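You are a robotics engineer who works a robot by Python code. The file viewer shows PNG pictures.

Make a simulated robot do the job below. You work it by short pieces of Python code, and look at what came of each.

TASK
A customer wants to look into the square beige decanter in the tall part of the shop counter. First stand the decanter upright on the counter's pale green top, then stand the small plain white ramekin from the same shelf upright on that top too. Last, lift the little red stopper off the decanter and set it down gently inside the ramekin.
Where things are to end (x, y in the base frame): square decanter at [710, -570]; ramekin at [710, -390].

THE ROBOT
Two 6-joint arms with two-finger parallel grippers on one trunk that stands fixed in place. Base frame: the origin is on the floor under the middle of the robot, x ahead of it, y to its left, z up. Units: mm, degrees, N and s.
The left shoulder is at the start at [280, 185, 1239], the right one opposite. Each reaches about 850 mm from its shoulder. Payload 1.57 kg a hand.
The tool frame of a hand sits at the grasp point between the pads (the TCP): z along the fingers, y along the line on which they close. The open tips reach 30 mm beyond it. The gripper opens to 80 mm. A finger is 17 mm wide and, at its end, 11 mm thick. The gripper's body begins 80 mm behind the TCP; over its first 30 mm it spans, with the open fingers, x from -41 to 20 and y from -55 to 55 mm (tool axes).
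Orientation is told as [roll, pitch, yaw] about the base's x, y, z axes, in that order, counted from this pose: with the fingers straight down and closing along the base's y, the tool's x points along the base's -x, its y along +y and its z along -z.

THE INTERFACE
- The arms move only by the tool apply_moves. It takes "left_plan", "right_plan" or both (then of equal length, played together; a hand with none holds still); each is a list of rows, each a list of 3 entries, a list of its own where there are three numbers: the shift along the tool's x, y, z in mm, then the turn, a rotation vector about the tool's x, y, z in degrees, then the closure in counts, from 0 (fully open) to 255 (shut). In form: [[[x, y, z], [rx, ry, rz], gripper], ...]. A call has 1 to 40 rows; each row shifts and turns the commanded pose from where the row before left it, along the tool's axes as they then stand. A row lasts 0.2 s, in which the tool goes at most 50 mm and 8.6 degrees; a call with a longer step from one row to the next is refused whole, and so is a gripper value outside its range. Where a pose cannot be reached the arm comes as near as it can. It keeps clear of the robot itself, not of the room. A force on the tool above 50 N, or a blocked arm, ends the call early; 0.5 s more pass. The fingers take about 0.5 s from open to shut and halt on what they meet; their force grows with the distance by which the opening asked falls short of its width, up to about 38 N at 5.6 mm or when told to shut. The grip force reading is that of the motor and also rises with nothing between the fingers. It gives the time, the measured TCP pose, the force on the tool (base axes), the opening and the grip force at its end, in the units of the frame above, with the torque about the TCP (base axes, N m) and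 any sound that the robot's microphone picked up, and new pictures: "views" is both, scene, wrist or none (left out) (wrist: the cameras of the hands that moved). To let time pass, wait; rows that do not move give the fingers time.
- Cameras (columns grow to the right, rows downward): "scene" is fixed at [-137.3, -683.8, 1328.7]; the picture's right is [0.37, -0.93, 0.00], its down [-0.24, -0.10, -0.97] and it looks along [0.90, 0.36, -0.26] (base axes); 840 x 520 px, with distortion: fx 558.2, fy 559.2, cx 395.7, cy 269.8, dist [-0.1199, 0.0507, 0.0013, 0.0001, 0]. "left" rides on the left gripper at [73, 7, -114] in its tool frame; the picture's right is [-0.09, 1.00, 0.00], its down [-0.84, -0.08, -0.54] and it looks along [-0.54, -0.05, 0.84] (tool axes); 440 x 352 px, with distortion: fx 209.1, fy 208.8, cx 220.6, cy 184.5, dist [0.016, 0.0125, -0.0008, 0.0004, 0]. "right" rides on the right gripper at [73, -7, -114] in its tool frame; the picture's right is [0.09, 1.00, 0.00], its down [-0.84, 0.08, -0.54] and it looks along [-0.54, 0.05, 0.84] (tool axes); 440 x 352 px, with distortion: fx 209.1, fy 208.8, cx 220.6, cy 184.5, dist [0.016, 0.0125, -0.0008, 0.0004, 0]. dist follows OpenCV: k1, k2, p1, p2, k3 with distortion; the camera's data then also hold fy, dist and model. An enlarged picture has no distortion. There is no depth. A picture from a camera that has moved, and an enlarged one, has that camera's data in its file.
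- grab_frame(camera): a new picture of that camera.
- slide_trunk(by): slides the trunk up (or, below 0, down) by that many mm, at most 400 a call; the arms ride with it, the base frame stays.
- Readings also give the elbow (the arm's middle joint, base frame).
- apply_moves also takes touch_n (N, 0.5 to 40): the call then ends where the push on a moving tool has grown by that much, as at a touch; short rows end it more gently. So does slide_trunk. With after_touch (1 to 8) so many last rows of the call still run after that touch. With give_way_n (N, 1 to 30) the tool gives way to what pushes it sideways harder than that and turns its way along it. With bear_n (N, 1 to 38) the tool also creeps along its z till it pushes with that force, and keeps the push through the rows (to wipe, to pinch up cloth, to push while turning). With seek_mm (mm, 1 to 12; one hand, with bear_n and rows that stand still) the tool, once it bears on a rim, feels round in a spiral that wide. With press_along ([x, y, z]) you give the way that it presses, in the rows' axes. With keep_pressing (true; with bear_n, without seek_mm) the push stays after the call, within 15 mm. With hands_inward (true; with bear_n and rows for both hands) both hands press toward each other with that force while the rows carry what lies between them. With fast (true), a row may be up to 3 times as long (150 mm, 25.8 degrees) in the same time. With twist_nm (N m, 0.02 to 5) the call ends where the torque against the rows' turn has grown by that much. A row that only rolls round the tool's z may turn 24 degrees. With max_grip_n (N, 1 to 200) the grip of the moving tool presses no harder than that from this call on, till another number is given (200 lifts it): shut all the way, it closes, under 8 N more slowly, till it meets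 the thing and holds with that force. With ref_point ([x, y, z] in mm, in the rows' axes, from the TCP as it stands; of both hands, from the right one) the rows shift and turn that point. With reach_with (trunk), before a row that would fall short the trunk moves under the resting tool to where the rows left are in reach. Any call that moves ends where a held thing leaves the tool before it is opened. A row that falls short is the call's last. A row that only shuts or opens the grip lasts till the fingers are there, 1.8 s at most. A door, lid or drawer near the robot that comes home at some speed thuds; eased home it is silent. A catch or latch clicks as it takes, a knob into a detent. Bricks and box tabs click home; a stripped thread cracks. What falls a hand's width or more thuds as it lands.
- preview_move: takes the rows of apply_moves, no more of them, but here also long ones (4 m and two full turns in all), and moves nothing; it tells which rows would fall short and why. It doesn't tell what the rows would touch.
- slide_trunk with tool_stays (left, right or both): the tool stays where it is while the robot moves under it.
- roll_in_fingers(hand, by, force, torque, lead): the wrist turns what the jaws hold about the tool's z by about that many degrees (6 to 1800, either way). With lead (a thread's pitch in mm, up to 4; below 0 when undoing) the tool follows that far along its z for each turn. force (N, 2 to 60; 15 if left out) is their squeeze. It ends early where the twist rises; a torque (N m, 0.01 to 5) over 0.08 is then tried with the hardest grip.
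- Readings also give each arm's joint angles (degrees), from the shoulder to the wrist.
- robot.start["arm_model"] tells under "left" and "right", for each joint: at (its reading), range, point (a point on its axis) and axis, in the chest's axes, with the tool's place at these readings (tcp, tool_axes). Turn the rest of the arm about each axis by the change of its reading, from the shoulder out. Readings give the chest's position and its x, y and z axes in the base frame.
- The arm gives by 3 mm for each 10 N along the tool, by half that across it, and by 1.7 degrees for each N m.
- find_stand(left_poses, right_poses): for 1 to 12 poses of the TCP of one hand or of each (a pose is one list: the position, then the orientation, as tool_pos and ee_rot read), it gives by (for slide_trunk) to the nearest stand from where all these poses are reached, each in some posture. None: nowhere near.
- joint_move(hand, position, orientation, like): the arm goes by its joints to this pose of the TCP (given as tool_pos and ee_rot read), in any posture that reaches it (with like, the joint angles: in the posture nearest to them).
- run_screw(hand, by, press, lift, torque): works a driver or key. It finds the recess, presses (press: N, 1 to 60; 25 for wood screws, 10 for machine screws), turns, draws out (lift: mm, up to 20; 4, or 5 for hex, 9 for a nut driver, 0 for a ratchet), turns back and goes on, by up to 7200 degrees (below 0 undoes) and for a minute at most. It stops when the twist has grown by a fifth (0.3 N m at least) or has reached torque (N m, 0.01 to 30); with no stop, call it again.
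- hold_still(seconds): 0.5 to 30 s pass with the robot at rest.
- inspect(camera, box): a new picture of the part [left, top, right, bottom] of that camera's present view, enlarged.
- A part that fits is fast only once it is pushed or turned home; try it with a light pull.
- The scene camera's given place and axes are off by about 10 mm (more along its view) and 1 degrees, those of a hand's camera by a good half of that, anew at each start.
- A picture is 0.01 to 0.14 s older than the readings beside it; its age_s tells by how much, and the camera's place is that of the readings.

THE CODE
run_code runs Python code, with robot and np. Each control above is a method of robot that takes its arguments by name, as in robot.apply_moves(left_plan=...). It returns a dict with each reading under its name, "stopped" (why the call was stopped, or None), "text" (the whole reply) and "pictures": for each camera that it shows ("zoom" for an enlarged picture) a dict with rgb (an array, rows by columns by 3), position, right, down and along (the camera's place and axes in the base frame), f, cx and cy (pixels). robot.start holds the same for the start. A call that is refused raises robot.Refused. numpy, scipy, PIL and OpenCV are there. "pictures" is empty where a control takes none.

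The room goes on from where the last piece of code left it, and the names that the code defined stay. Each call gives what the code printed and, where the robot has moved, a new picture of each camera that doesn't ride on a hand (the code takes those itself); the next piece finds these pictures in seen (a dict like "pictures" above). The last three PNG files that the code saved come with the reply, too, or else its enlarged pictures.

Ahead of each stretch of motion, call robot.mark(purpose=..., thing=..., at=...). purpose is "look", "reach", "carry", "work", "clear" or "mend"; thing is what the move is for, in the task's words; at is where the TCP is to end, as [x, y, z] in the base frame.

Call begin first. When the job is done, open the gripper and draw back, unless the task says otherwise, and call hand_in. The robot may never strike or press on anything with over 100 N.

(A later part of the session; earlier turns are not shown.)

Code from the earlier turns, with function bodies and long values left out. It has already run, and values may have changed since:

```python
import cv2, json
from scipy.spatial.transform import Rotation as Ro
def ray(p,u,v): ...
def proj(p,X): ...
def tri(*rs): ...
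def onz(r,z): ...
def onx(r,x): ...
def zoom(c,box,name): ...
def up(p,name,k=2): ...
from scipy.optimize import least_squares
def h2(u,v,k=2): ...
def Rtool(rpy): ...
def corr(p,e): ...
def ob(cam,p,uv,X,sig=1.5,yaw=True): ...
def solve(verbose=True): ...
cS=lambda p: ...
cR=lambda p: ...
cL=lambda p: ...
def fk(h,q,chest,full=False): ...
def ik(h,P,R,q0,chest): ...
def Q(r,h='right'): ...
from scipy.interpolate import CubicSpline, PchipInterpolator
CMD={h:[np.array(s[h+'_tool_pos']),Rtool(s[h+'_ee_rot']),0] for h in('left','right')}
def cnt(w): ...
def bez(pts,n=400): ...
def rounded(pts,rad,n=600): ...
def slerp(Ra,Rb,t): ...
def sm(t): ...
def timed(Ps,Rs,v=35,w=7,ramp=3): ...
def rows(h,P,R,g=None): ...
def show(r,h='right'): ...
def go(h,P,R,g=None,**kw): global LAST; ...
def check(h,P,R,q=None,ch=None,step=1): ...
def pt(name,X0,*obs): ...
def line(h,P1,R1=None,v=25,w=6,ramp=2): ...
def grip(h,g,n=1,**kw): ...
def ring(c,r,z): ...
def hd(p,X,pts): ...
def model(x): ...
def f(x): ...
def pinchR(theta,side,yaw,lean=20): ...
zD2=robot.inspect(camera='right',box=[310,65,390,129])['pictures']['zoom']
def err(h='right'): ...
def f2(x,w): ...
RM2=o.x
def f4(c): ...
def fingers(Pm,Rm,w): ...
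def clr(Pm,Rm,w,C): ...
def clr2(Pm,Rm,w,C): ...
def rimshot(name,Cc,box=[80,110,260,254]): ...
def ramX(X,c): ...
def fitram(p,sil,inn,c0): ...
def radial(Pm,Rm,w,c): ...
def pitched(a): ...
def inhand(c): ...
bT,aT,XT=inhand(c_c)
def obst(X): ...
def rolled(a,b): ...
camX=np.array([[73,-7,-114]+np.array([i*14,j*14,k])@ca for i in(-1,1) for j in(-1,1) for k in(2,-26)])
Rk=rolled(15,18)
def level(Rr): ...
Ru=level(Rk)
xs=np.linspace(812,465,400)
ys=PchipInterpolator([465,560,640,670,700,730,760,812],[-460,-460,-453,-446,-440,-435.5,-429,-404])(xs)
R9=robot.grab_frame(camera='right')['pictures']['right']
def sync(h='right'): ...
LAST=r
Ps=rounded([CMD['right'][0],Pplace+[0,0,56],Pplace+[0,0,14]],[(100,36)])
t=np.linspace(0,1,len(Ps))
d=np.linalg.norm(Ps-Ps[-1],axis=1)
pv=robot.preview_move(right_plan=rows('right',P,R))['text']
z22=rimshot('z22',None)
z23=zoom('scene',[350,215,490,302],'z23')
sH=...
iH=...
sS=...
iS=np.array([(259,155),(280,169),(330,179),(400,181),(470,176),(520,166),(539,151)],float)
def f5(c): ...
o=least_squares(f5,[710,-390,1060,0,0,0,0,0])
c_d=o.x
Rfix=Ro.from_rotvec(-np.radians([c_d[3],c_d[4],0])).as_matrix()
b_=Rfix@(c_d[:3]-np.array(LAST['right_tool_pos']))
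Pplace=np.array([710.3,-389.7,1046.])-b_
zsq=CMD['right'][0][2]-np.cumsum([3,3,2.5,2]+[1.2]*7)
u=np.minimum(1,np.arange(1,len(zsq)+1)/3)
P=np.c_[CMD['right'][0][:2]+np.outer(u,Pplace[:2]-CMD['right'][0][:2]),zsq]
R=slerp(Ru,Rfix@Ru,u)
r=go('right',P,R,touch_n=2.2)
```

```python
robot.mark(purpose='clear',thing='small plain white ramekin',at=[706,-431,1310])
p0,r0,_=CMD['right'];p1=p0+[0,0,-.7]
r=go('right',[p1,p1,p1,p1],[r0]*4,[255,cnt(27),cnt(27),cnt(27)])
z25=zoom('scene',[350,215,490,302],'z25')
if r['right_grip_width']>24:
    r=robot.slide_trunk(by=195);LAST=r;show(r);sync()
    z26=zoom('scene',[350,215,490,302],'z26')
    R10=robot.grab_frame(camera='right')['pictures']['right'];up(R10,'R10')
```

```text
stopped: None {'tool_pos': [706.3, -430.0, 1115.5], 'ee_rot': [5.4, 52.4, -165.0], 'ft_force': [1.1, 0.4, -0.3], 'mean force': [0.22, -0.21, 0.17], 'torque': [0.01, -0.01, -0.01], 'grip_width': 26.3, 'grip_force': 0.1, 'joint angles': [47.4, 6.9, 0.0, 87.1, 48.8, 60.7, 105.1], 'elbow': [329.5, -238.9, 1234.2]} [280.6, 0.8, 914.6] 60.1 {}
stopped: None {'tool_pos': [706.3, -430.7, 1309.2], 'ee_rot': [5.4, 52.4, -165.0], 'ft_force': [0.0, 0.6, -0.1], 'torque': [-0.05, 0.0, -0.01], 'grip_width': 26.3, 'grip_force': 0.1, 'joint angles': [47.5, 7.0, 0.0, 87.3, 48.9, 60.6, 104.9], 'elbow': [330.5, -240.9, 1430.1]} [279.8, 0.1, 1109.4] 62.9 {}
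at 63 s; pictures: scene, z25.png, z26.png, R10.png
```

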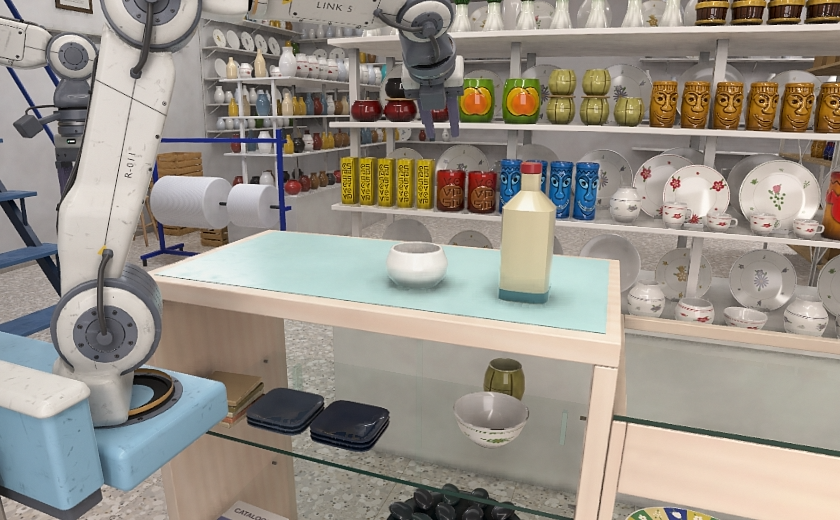

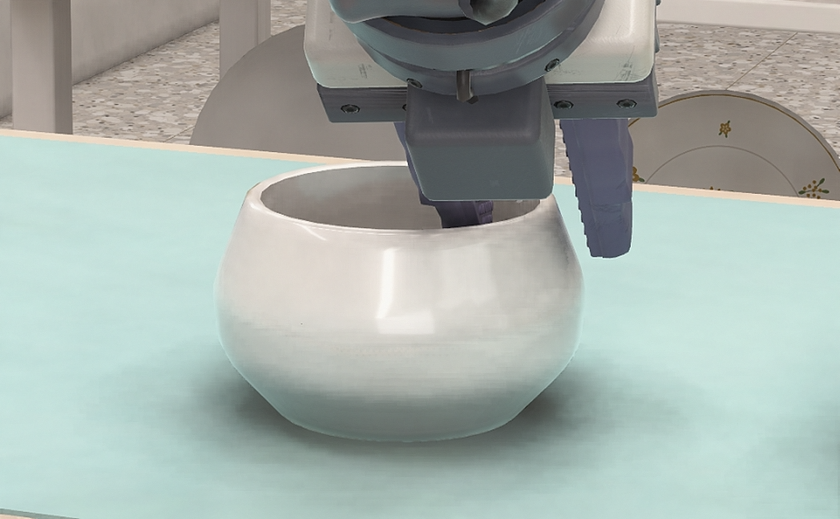

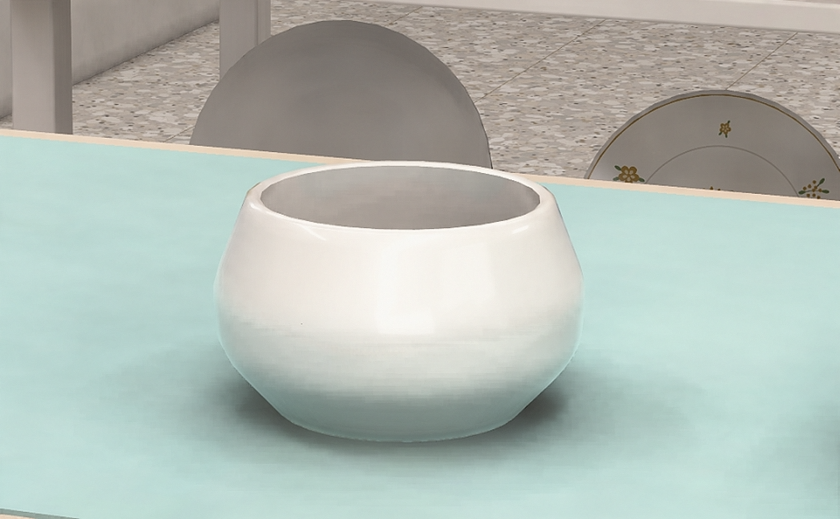

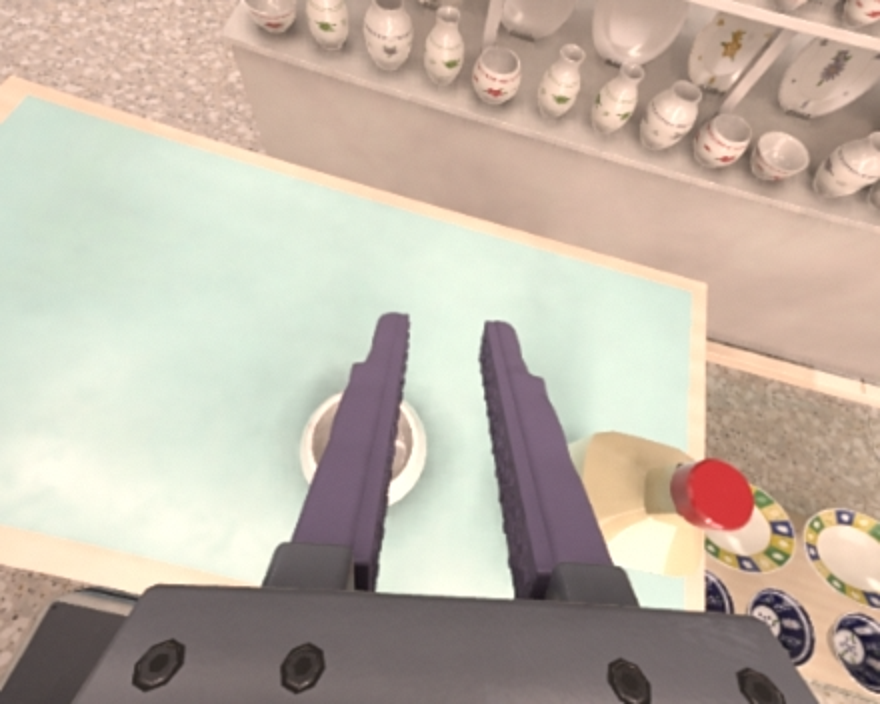

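```python
z27=zoom('right',[315,210,395,274],'z27');up(z27,'z27')
z28=zoom('scene',[460,135,600,221],'z28')
def redpts(p,seed):
    a=p['rgb'].astype(float);m=((a[...,0]>1.7*a[...,1])&(a[...,0]>1.5*a[...,2])&(a[...,0]>40)).astype(np.uint8)
    n,lab=cv2.connectedComponents(m);k=lab[int(seed[1]),int(seed[0])];assert k>0
    c=cv2.findContours((lab==k).astype(np.uint8),cv2.RETR_EXTERNAL,cv2.CHAIN_APPROX_NONE)[0][0]
    return cv2.convexHull(c)[:,0].astype(float)
def capX(x): return np.vstack([ring(x,x[3]-1.3,x[2]),ring(x,x[3],x[2]-1.3),ring(x,x[3],x[2]-x[4])])
views=[cR(z27),cS(z28),cR(zD2)]
pts=[redpts(p,proj(p,[709,-569,1243])[0]) for p in views]
o=least_squares(lambda x:np.concatenate([hd(p,capX(x),q_)+.5 for p,q_ in zip(views,pts)]),[709,-569,1249,16,14]);CAP=o.x;print(CAP.round(1),o.fun.std())
o=least_squares(lambda x:np.concatenate([hd(p,capX(x),q_)+.5 for p,q_ in zip(views[:2],pts)]),[709,-569,1249,16,14]);print(o.x.round(1),o.fun.std())
print('pot',tri(ray(cS(z26),401,196),ray(cR(R10),*h2(363.5,447))))
RD=Rtool([0,0,-165])
ch=np.array([279,0,1370.])
check('right',[np.array([709,-569,1295.]),np.array([709,-569,1273.]),np.array([709,-569,1320.]),np.array([710,-390,1200.]),np.array([710,-390,1105.])],[RD]*5,np.array([42,50,40,0,90,120.]),ch)
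check('right',[CMD['right'][0]],[CMD['right'][1]],None,ch)
```

```text
[ 706.9 -569.  1252.1   15.6   14.6] 2.410184047430286
[ 707.1 -569.5 1251.1   15.9   13.9] 2.32872556135595
pot (array([ 707. , -392.7, 1107.9]), [0.1, 0.1])
0 [ 709. -569. 1295.] q [ 42.  53.  48.  -0.  79. 123.] 0.0 elb [ 491. -374. 1540.] wr [ 709. -569. 1520.] cam [ 789. -540. 1415.]
1 [ 709. -569. 1273.] q [ 42.  54.  51.  -0.  76. 123.] 0.0 elb [ 492. -375. 1537.] wr [ 709. -569. 1498.] cam [ 789. -540. 1393.]
2 [ 709. -569. 1320.] q [ 42.  53.  43.  -0.  84. 123.] 0.0 elb [ 490. -373. 1541.] wr [ 709. -569. 1545.] cam [ 789. -540. 1440.]
3 [ 710. -390. 1200.] q [ 25.  40.  93.  -0.  47. 140.] 0.0 elb [ 496. -288. 1598.] wr [ 710. -390. 1425.] cam [ 790. -361. 1320.]
4 [ 710. -390. 1105.] q [ 25.  52.  93.   0.  35. 140.] 0.0 elb [ 531. -305. 1547.] wr [ 710. -390. 1330.] cam [ 790. -361. 1225.]
0 [ 706. -431. 1309.] q [ 47.  24. 119.  89.  41.  45.] 0.0 elb [ 391. -306. 1657.] wr [ 529. -456. 1446.] cam [ 661. -424. 1449.]
at 63 s; pictures: z27.png, z28.png
```

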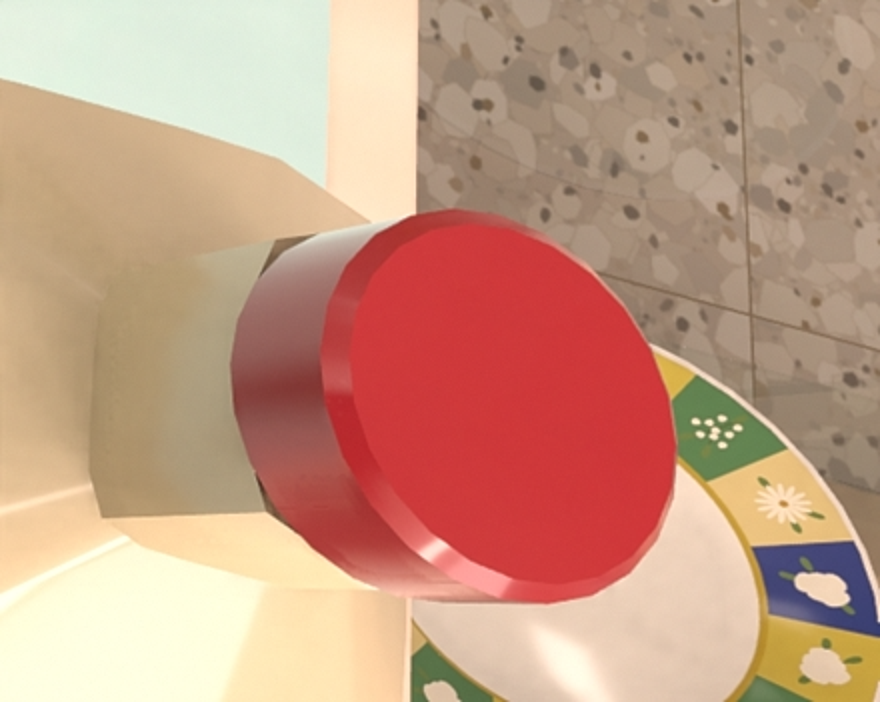

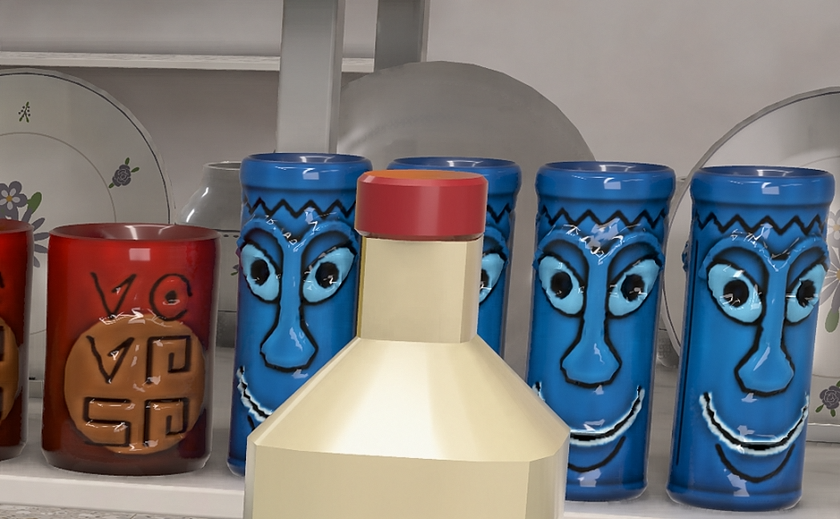

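```python
robot.mark(purpose='reach',thing='little red stopper',at=[708,-569,1274])
r=robot.slide_trunk(by=250,tool_stays='right');LAST=r;show(r);sync()
Ps=bez([CMD['right'][0],[708,-560,1318],[708,-569.5,1292]]);t=np.linspace(0,1,len(Ps))
P,R=timed(Ps,slerp(CMD['right'][1],RD,sm(t*.55+.5)*2-1),25,7,ramp=2)
check('right',P,R,step=2)
pv=robot.preview_move(right_plan=rows('right',P,R))['text'];print(pv)
if 'every row is in reach' in pv and not r['stopped']:
    r=go('right',P,R,cnt(44));print(err())
z29=zoom('right',[160,125,280,221],'z29');up(z29,'z29')
z30=zoom('scene',[460,115,600,201],'z30')
```

```text
stopped: None {'tool_pos': [706.1, -430.8, 1309.8], 'ee_rot': [5.4, 52.4, -165.0], 'ft_force': [-0.1, -0.3, -0.5], 'torque': [-0.04, -0.03, 0.03], 'grip_width': 26.3, 'grip_force': 0.2, 'joint angles': [47.5, 22.2, 0.0, 118.7, 86.8, 41.1, 48.3], 'elbow': [385.2, -301.1, 1650.7]} [280.5, 0.4, 1358.6] 67.1 {}
0 [ 706. -436. 1310.] q [ 48.  22. 117.  83.  40.  53.] 0.0 elb [ 387. -301. 1649.] wr [ 533. -461. 1452.] cam [ 665. -429. 1451.]
2 [ 707. -469. 1312.] q [ 47.  25. 104.  53.  40.  81.] 0.0 elb [ 397. -308. 1642.] wr [ 567. -490. 1487.] cam [ 695. -457. 1458.]
4 [ 707. -503. 1311.] q [ 45.  31.  88.  27.  49. 106.] 0.0 elb [ 420. -325. 1623.] wr [ 613. -518. 1515.] cam [ 730. -485. 1456.]
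6 [ 708. -535. 1309.] q [ 43.  40.  69.  10.  65. 119.] 0.0 elb [ 454. -346. 1589.] wr [ 664. -542. 1529.] cam [ 763. -511. 1443.]
8 [ 708. -566. 1297.] q [ 42.  52.  48.   0.  81. 123.] 0.0 elb [ 489. -371. 1535.] wr [ 708. -566. 1522.] cam [ 788. -537. 1417.]
9 [ 708. -570. 1292.] q [ 42.  52.  47.  -0.  80. 123.] 0.0 elb [ 490. -373. 1531.] wr [ 708. -569. 1517.] cam [ 788. -541. 1412.]
every row is in reach
stopped: None {'tool_pos': [707.1, -568.8, 1292.4], 'ee_rot': [-0.1, 0.2, -164.8], 'ft_force': [-0.6, -0.1, 0.3], 'torque': [0.0, 0.03, -0.03], 'grip_width': 43.4, 'grip_force': 0.1, 'joint angles': [42.1, 52.2, 0.0, 47.7, 0.2, 80.1, 122.7], 'elbow': [489.2, -372.7, 1532.5]} [280.4, 0.5, 1358.5] 69.7 {}
(array([-0.9,  0.7,  0.4]), array([ 0.15, -0.17,  0.2 ]))
at 70 s; pictures: scene, z29.png, z30.png
```

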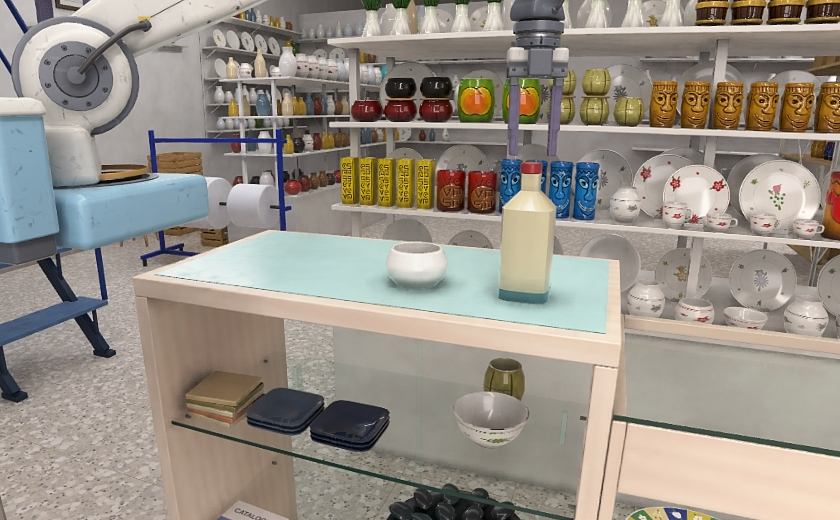

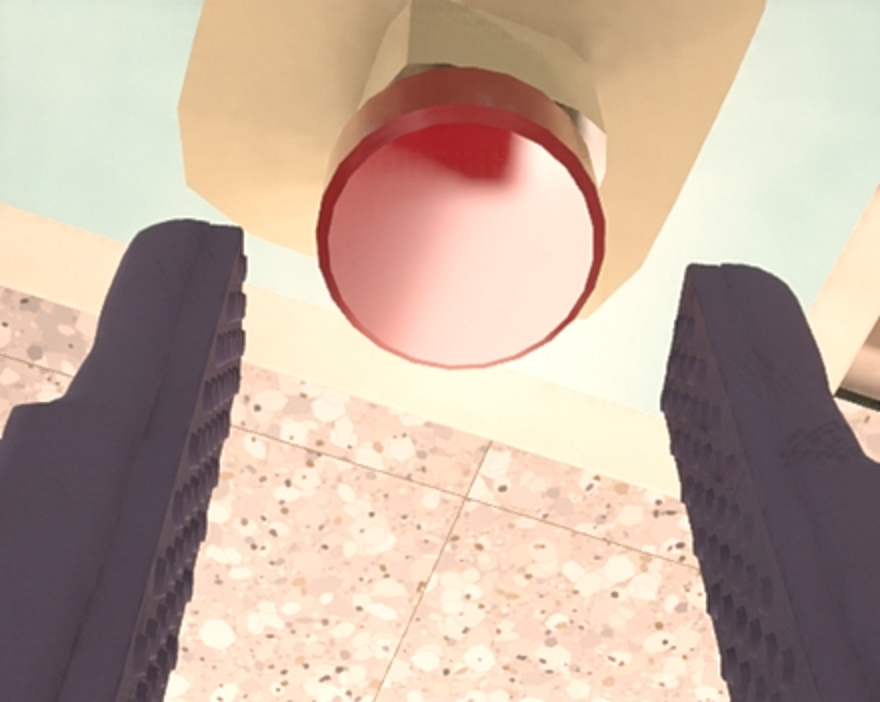

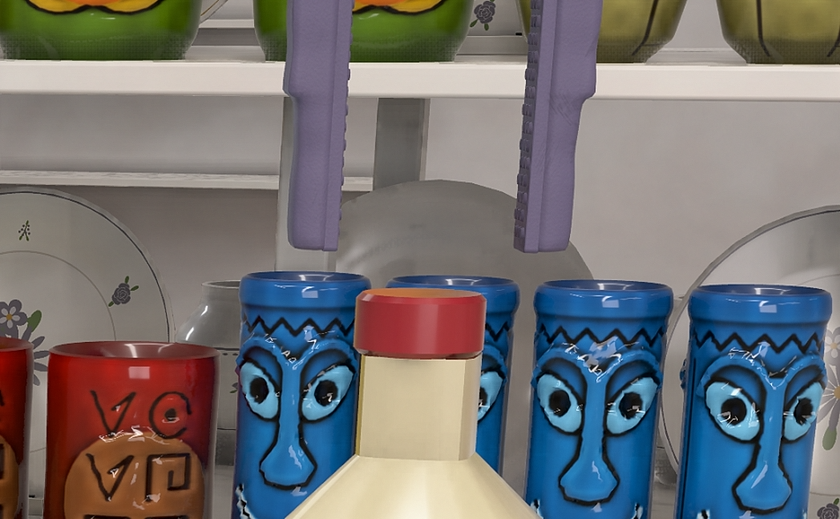

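```python
Pm=np.array(LAST['right_tool_pos'])
capc=onz(ray(cR(z29),*h2(461,242)),Pm[2]-30-11.4);print(capc,onx(ray(cS(z30),421,295),708)-onx(ray(cS(z30),429,249),707.1))
dlt=np.array([capc[0]-Pm[0],(capc[1]-Pm[1]+1.5)/2,-11.4-6.2]);print(dlt)
assert np.abs(dlt[:2]).max()<4
P,R=line('right',CMD['right'][0]+dlt,v=7,ramp=1)
r=go('right',P,R,cnt(40))
z31=zoom('scene',[460,115,600,201],'z31')
```

```text
[ 707.1 -568.  1251. ] [  0.9   1.3 -11.4]
[  0.     1.15 -17.6 ]
stopped: None {'tool_pos': [708.1, -568.6, 1276.0], 'ee_rot': [0.0, -0.2, -164.9], 'ft_force': [-0.7, 0.0, -0.3], 'torque': [0.0, -0.01, -0.01], 'grip_width': 40.7, 'grip_force': 0.1, 'joint angles': [41.8, 52.6, 0.0, 50.2, -0.2, 77.3, 123.2], 'elbow': [488.8, -374.7, 1530.0]} [280.5, 0.4, 1358.5] 70.9 {}
at 71 s; pictures: scene, z31.png
```

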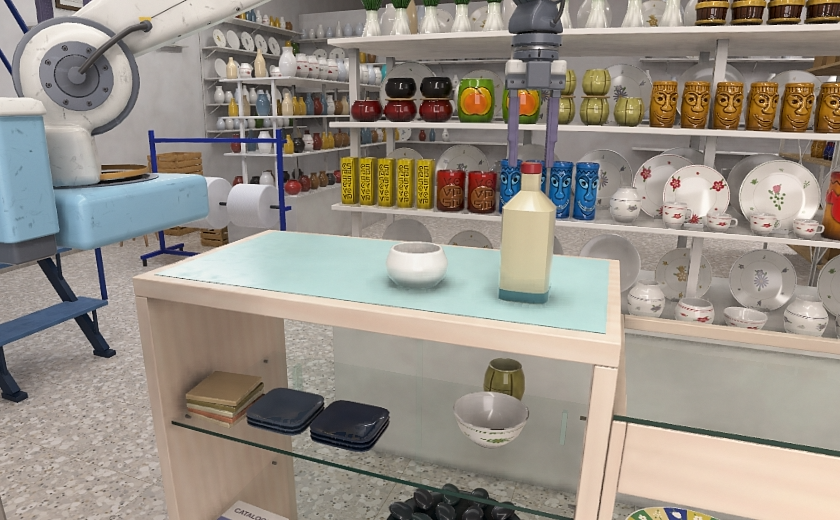

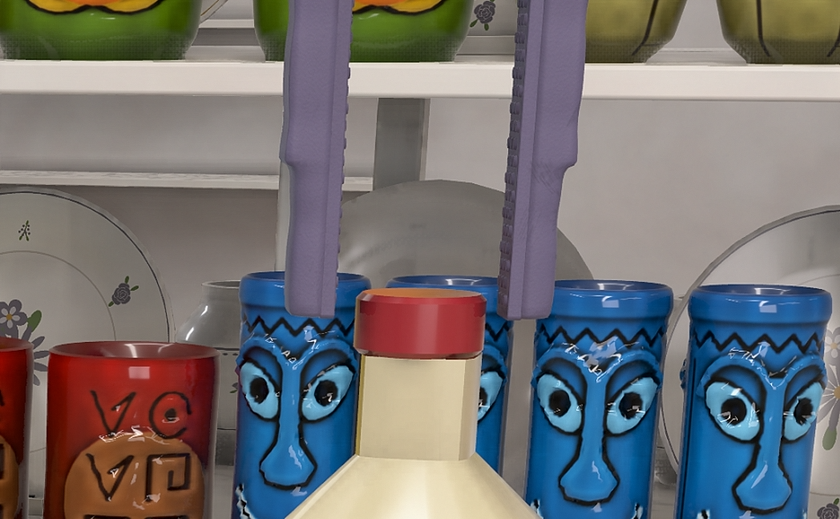

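```python
r=grip('right',255,max_grip_n=10)
z32=zoom('scene',[460,115,600,201],'z32')
if 28<r['right_grip_width']<34:
    robot.mark(purpose='carry',thing='little red stopper',at=[709,-391,1108])
    P,R=line('right',CMD['right'][0]+[0,0,42],v=7,ramp=3)
    r=go('right',P,R)
z33=zoom('scene',[460,115,600,201],'z33')
z34=zoom('right',[160,125,280,221],'z34');up(z34,'z34')
```

```text
stopped: None {'tool_pos': [708.2, -568.9, 1275.7], 'ee_rot': [0.0, -0.3, -164.9], 'ft_force': [0.2, 1.1, -0.4], 'mean force': [-0.05, -0.07, 0.12], 'torque': [-0.05, 0.01, 0.01], 'grip_width': 29.8, 'grip_force': 6.0, 'joint angles': [41.8, 52.7, 0.0, 50.0, -0.2, 77.5, 123.1], 'elbow': [488.8, -374.7, 1530.0]} [280.5, 0.4, 1358.5] 72.1 {}
stopped: None {'tool_pos': [707.6, -568.6, 1316.0], 'ee_rot': [0.0, -0.3, -164.9], 'ft_force': [0.4, 0.2, -0.5], 'torque': [-0.02, -0.03, 0.0], 'grip_width': 29.8, 'grip_force': 6.0, 'joint angles': [41.8, 52.1, 0.0, 42.9, -0.2, 85.0, 123.1], 'elbow': [490.3, -372.2, 1533.8]} [280.5, 0.4, 1358.5] 74.4 {}
at 74 s; pictures: scene, z32.png, z33.png, z34.png
```

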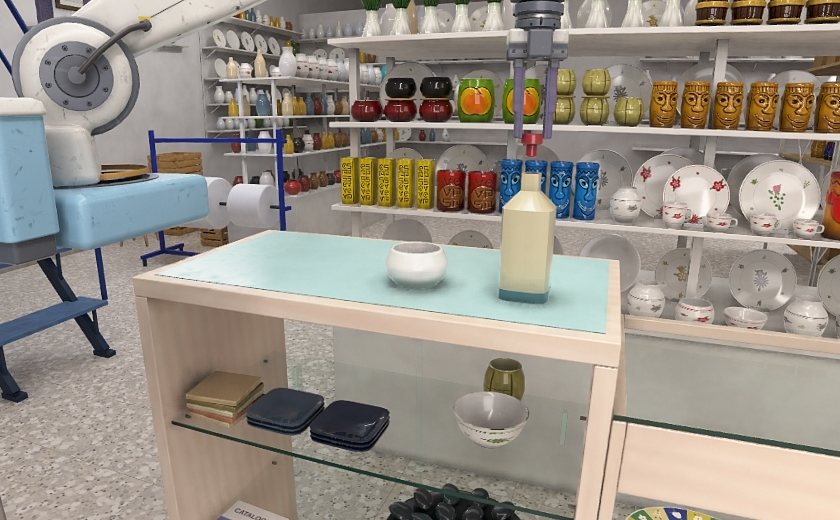

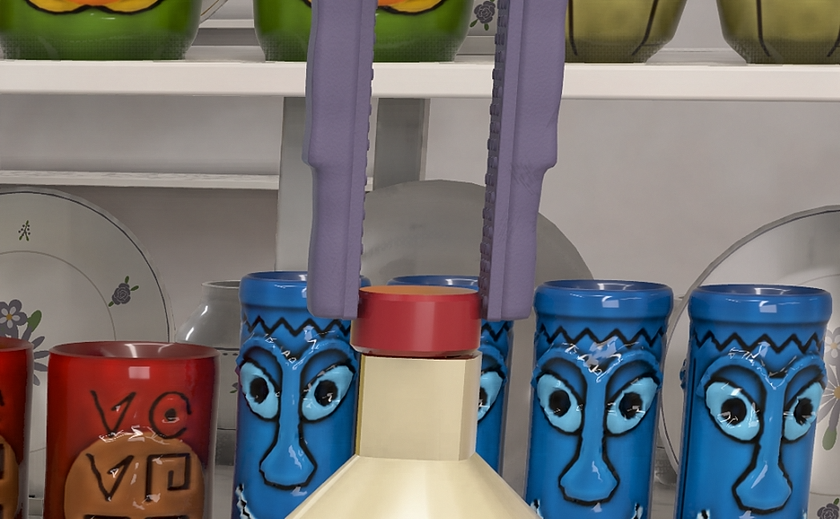

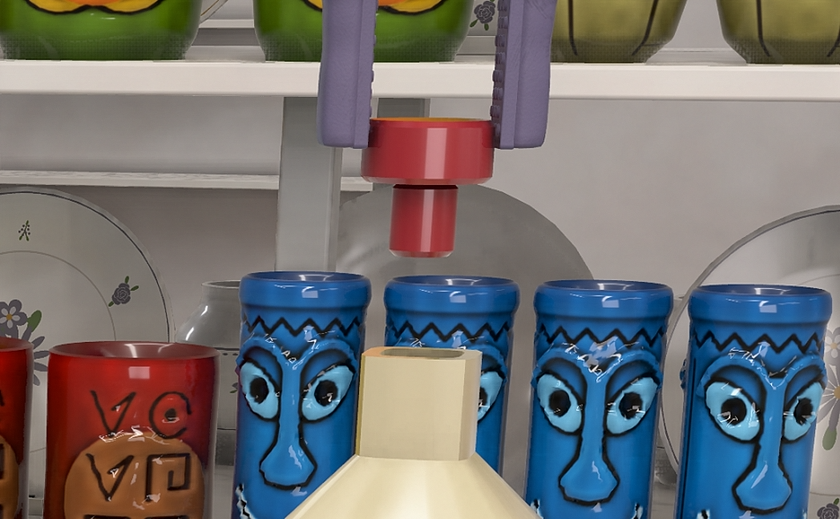

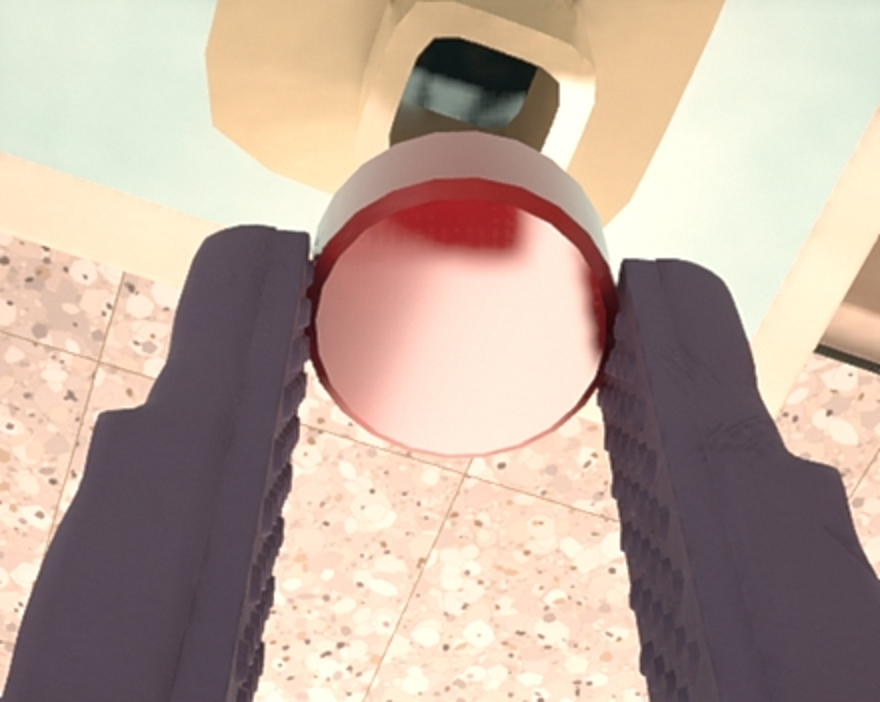

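```python
robot.mark(purpose='carry',thing='little red stopper',at=[709,-391,1108])
Ps=bez([CMD['right'][0],[708,-450,1322],[709,-391.7,1290],[709,-391.7,1172]])
P,R=timed(Ps,[RD]*len(Ps),26,ramp=3)
r=go('right',P,R);print(err())
z35=zoom('right',[145,65,305,193],'z35');up(z35,'z35')
z36=zoom('scene',[350,200,490,287],'z36')
```

```text
stopped: None {'tool_pos': [709.1, -393.2, 1170.8], 'ee_rot': [0.0, -0.2, -164.9], 'ft_force': [0.5, 0.8, -0.5], 'torque': [-0.01, -0.02, 0.02], 'grip_width': 29.8, 'grip_force': 5.5, 'joint angles': [25.7, 42.2, 0.0, 93.1, -0.3, 44.9, 139.3], 'elbow': [499.4, -293.5, 1577.4]} [280.5, 0.4, 1358.5] 77.8 {}
(array([ 0.1, -1.5, -1.2]), array([-0.05,  0.19,  0.1 ]))
at 78 s; pictures: scene, z35.png, z36.png
```

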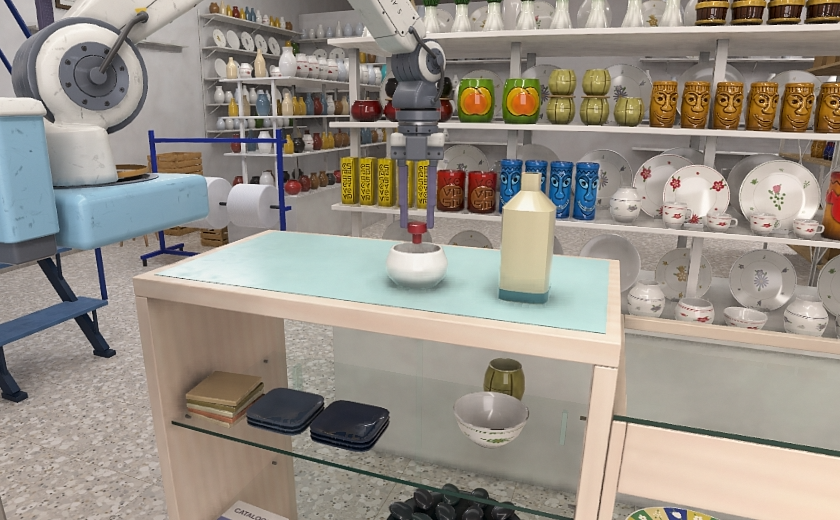

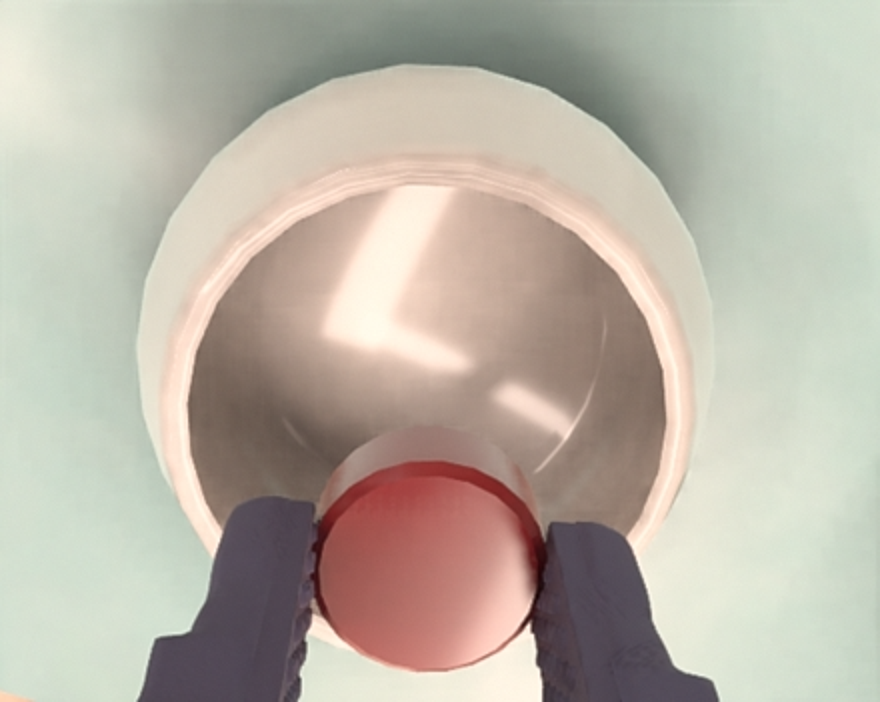

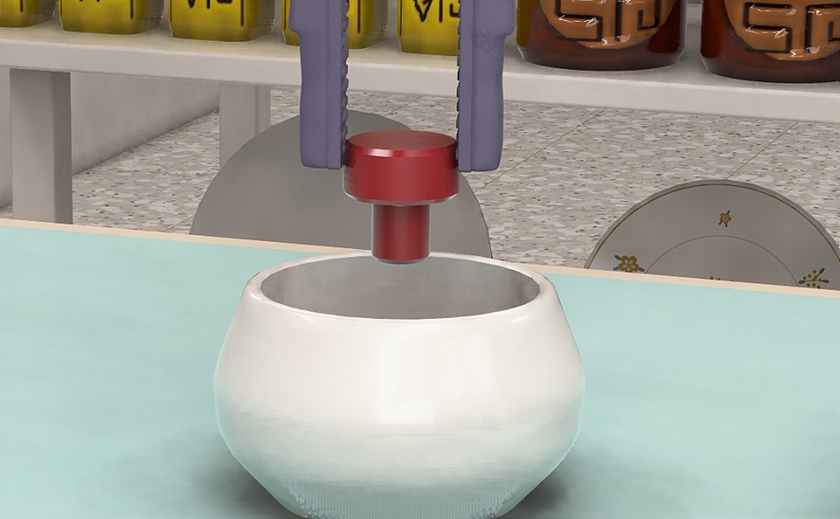

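```python
sH=np.array([h2(*a) for a in [(400,64),(475,67),(548,89),(610,128),(664,182),(698,245),(713,320),(710,390),(330,78),(263,112),(208,160),(167,222),(145,290),(137,355),(146,425)]])
iH=np.array([h2(*a) for a in [(402,184),(465,187),(527,205),(580,237),(622,282),(650,335),(665,395),(664,455),(646,505),(340,195),(283,222),(237,265),(205,315),(189,375),(188,432),(200,487)]])
def f6(c):
    c=np.r_[c,0,0];return np.r_[hd(cR(z35),ramX(model(RM2),c),sH),hd(cR(z35),ramX(ring(RM2,RM2[12],RM2[3]),c),iH),(c[2]-1046.5)*1]
o=least_squares(f6,[709,-392,1046]);cp=o.x;print(cp.round(1),o.fun.std())
Pm=np.array(LAST['right_tool_pos']);print(tri(ray(cS(z36),401,287),ray(cR(z35),*h2(426.5,410))),tri(ray(cS(z36),402,140),ray(cR(z35),*h2(429,571))))
```

```text
[ 711.2 -390.7 1048.6] 1.0208103848908123
(array([ 714.4, -389.9, 1105.6]), [0.2, 0.2]) (array([ 707.8, -392.2, 1148.1]), [0.0, 0.0])
at 78 s; pictures: none, as the robot has not moved
```

```python
robot.mark(purpose='carry',thing='little red stopper',at=[710,-392,1109])
p0=CMD['right'][0]
dz=np.cumsum([3]+[5]*8+[4,3,2,1.5]+[1.2]*11);u=np.minimum(1,np.arange(1,len(dz)+1)/4)
P=np.c_[p0[:2]+np.outer(u,[1.3,.8]),p0[2]-dz];print(P[-1])
r=go('right',P,[RD]*len(P),touch_n=2)
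z37=zoom('right',[145,95,305,223],'z37');up(z37,'z37')
z38=zoom('scene',[350,200,490,287],'z38')
```

```text
[ 710.3 -390.9 1105.3]
stopped: stopped in row 23 (right hand): the force on the tool changed by as much as was asked; the commanded pose now lies on the row's line, as far along as the tool got {'tool_pos': [712.1, -391.6, 1109.8], 'ee_rot': [0.0, -0.2, -164.9], 'ft_force': [-0.1, -0.1, -0.6], 'torque': [0.01, -0.01, -0.02], 'grip_width': 29.8, 'grip_force': 5.9, 'joint angles': [25.5, 49.6, 0.0, 93.1, -0.3, 37.5, 139.6], 'elbow': [527.4, -303.8, 1546.7]} [280.5, 0.5, 1358.5] 82.8 {}
at 83 s; pictures: scene, z37.png, z38.png
```

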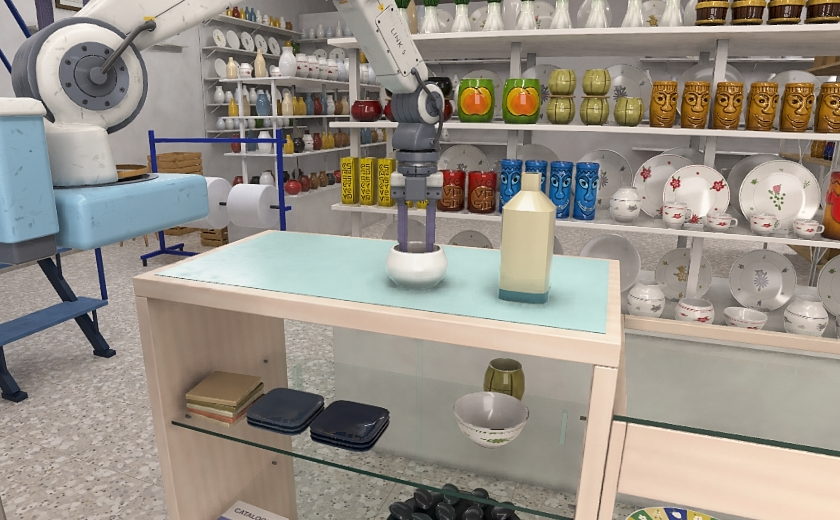

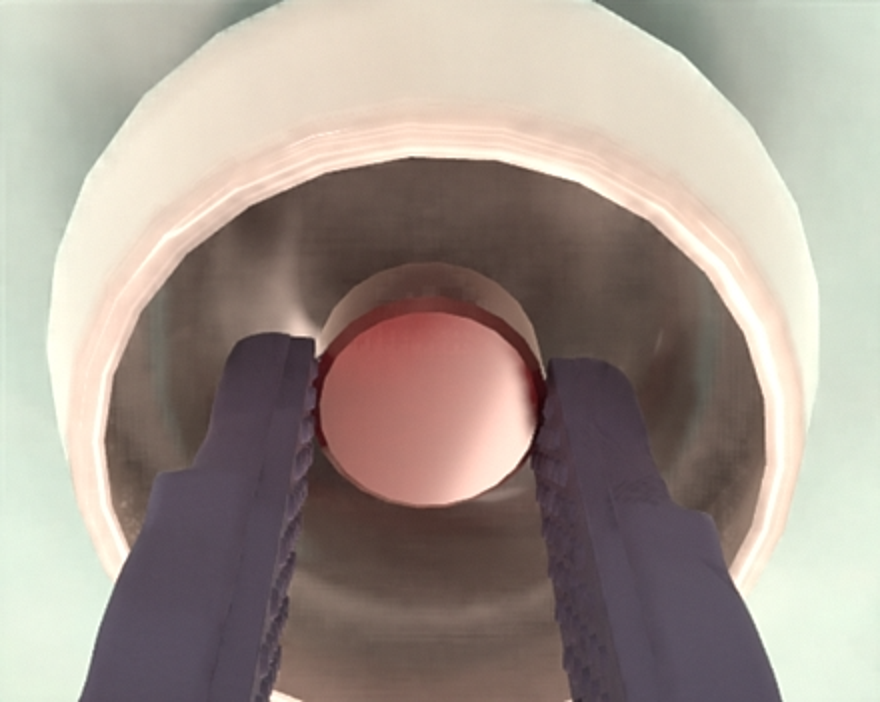

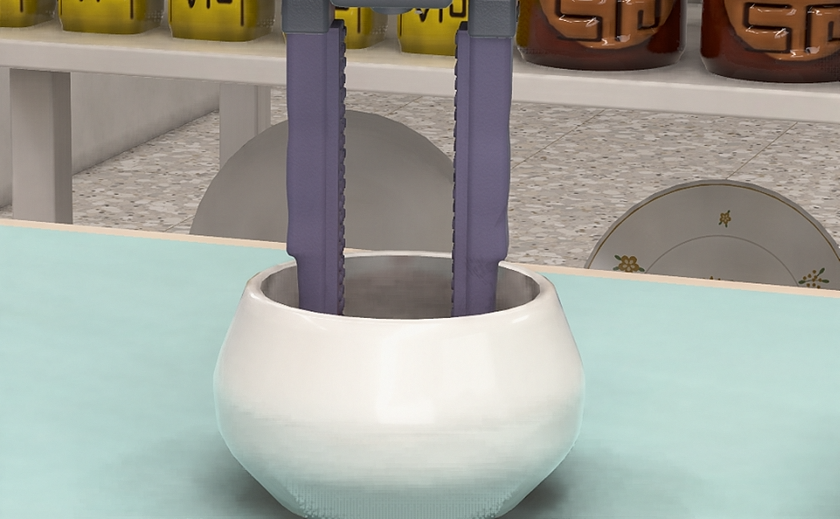

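```python
robot.mark(purpose='clear',thing='little red stopper',at=[560,-400,1290])
r=grip('right',cnt(34))
z39=zoom('right',[145,95,305,223],'z39');up(z39,'z39')
z40=zoom('scene',[350,200,490,287],'z40')
```

```text
stopped: None {'tool_pos': [712.2, -391.6, 1109.6], 'ee_rot': [0.0, -0.3, -164.9], 'ft_force': [-0.1, 0.3, -0.8], 'mean force': [0.28, -0.09, 0.36], 'torque': [0.02, 0.0, 0.0], 'grip_width': 34.2, 'grip_force': 0.0, 'joint angles': [25.5, 49.6, 0.0, 93.1, -0.3, 37.5, 139.6], 'elbow': [527.3, -305.6, 1544.8]} [280.5, 0.4, 1358.5] 83.1 {}
at 83 s; pictures: scene, z39.png, z40.png
```

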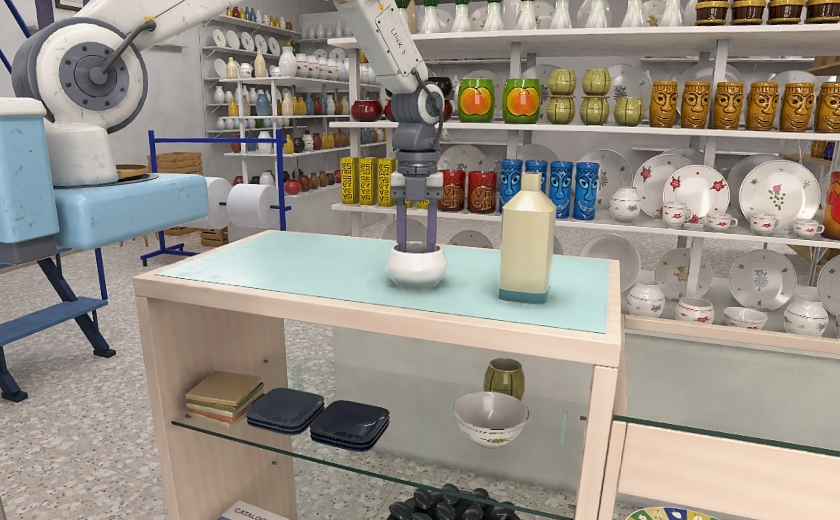

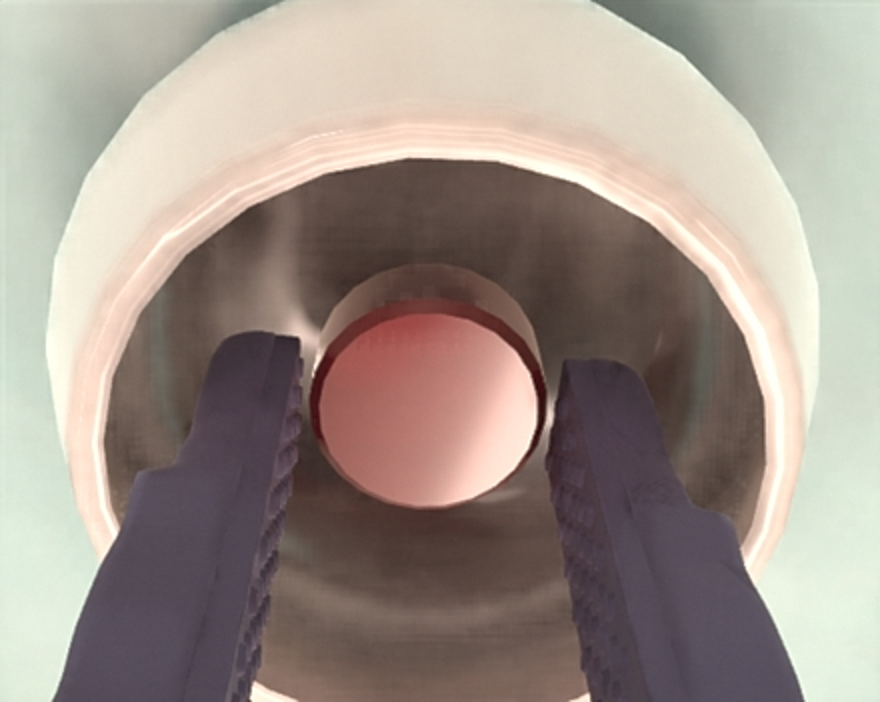

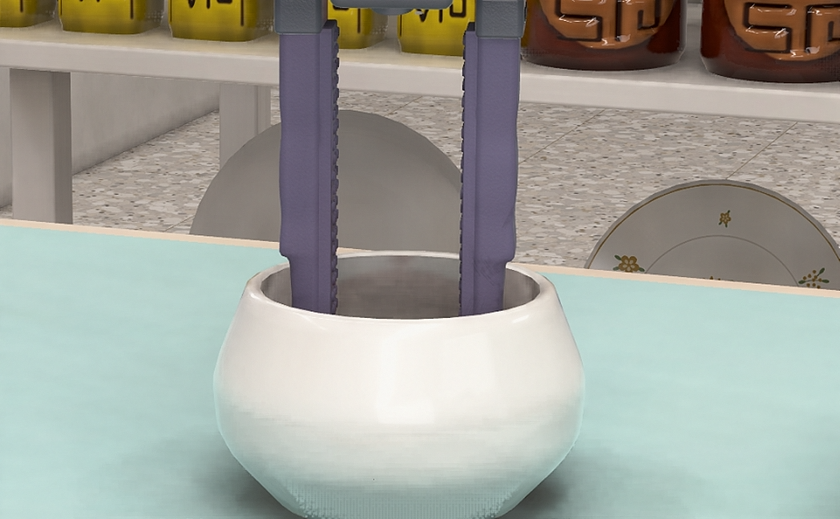

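```python
robot.mark(purpose='clear',thing='little red stopper',at=[645,-388,1290])
p0=CMD['right'][0];CMD['right'][1]=RD
Ps=rounded([p0,p0+[0,0,125],[645,-388,1290]],[(55,50)]);d=np.linalg.norm(Ps-p0,axis=1)
P,R=timed(Ps,[RD]*len(Ps),np.clip(5+d*.5,5,28),ramp=2)
g=np.interp(P[:,2],[1175,1270],[CMD['right'][2],0])
r=go('right',P,R,g)
R11=robot.grab_frame(camera='right')['pictures']['right'];up(R11,'R11')
zs2=zoom('scene',[130,200,650,520],'zs2')
z41=zoom('scene',[350,155,600,310],'z41')
```

```text
stopped: None {'tool_pos': [642.9, -387.7, 1289.1], 'ee_rot': [0.3, 0.2, -164.9], 'ft_force': [-0.2, 0.6, -0.3], 'torque': [-0.03, 0.0, -0.01], 'grip_width': 79.9, 'grip_force': 0.1, 'joint angles': [29.0, 21.7, 0.0, 102.9, -0.2, 55.2, 136.0], 'elbow': [417.6, -262.0, 1652.6]} [280.5, 0.5, 1358.5] 86.0 {}
at 86 s; pictures: scene, R11.png, zs2.png, z41.png
```

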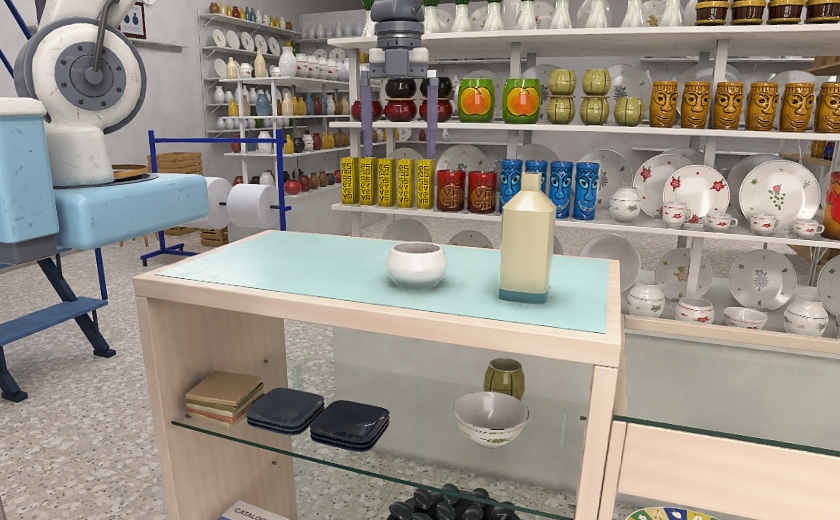

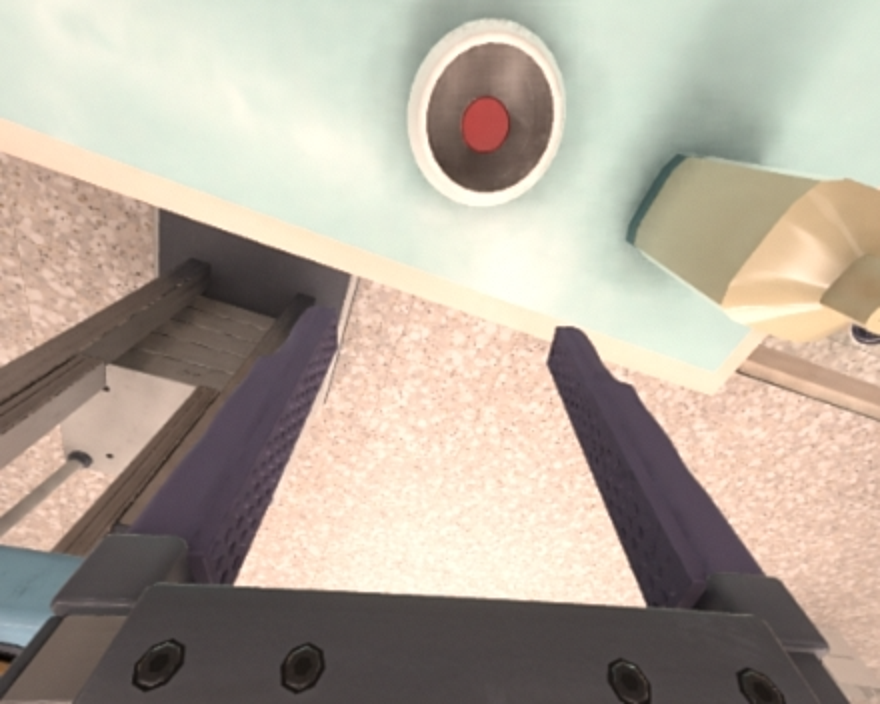

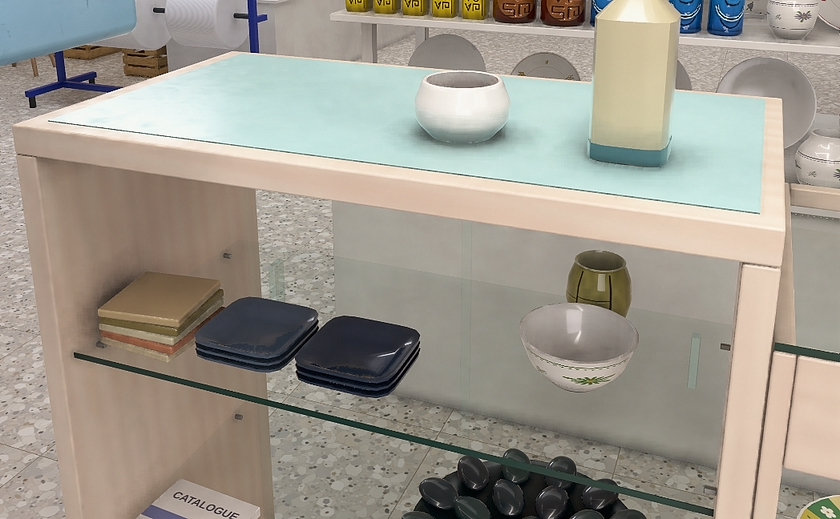

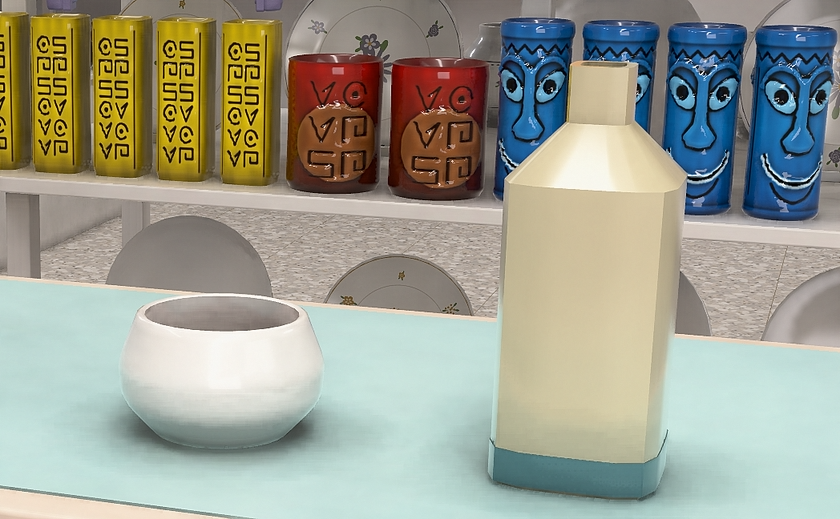

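Request:
hand_in()

```text
Handed in.
```

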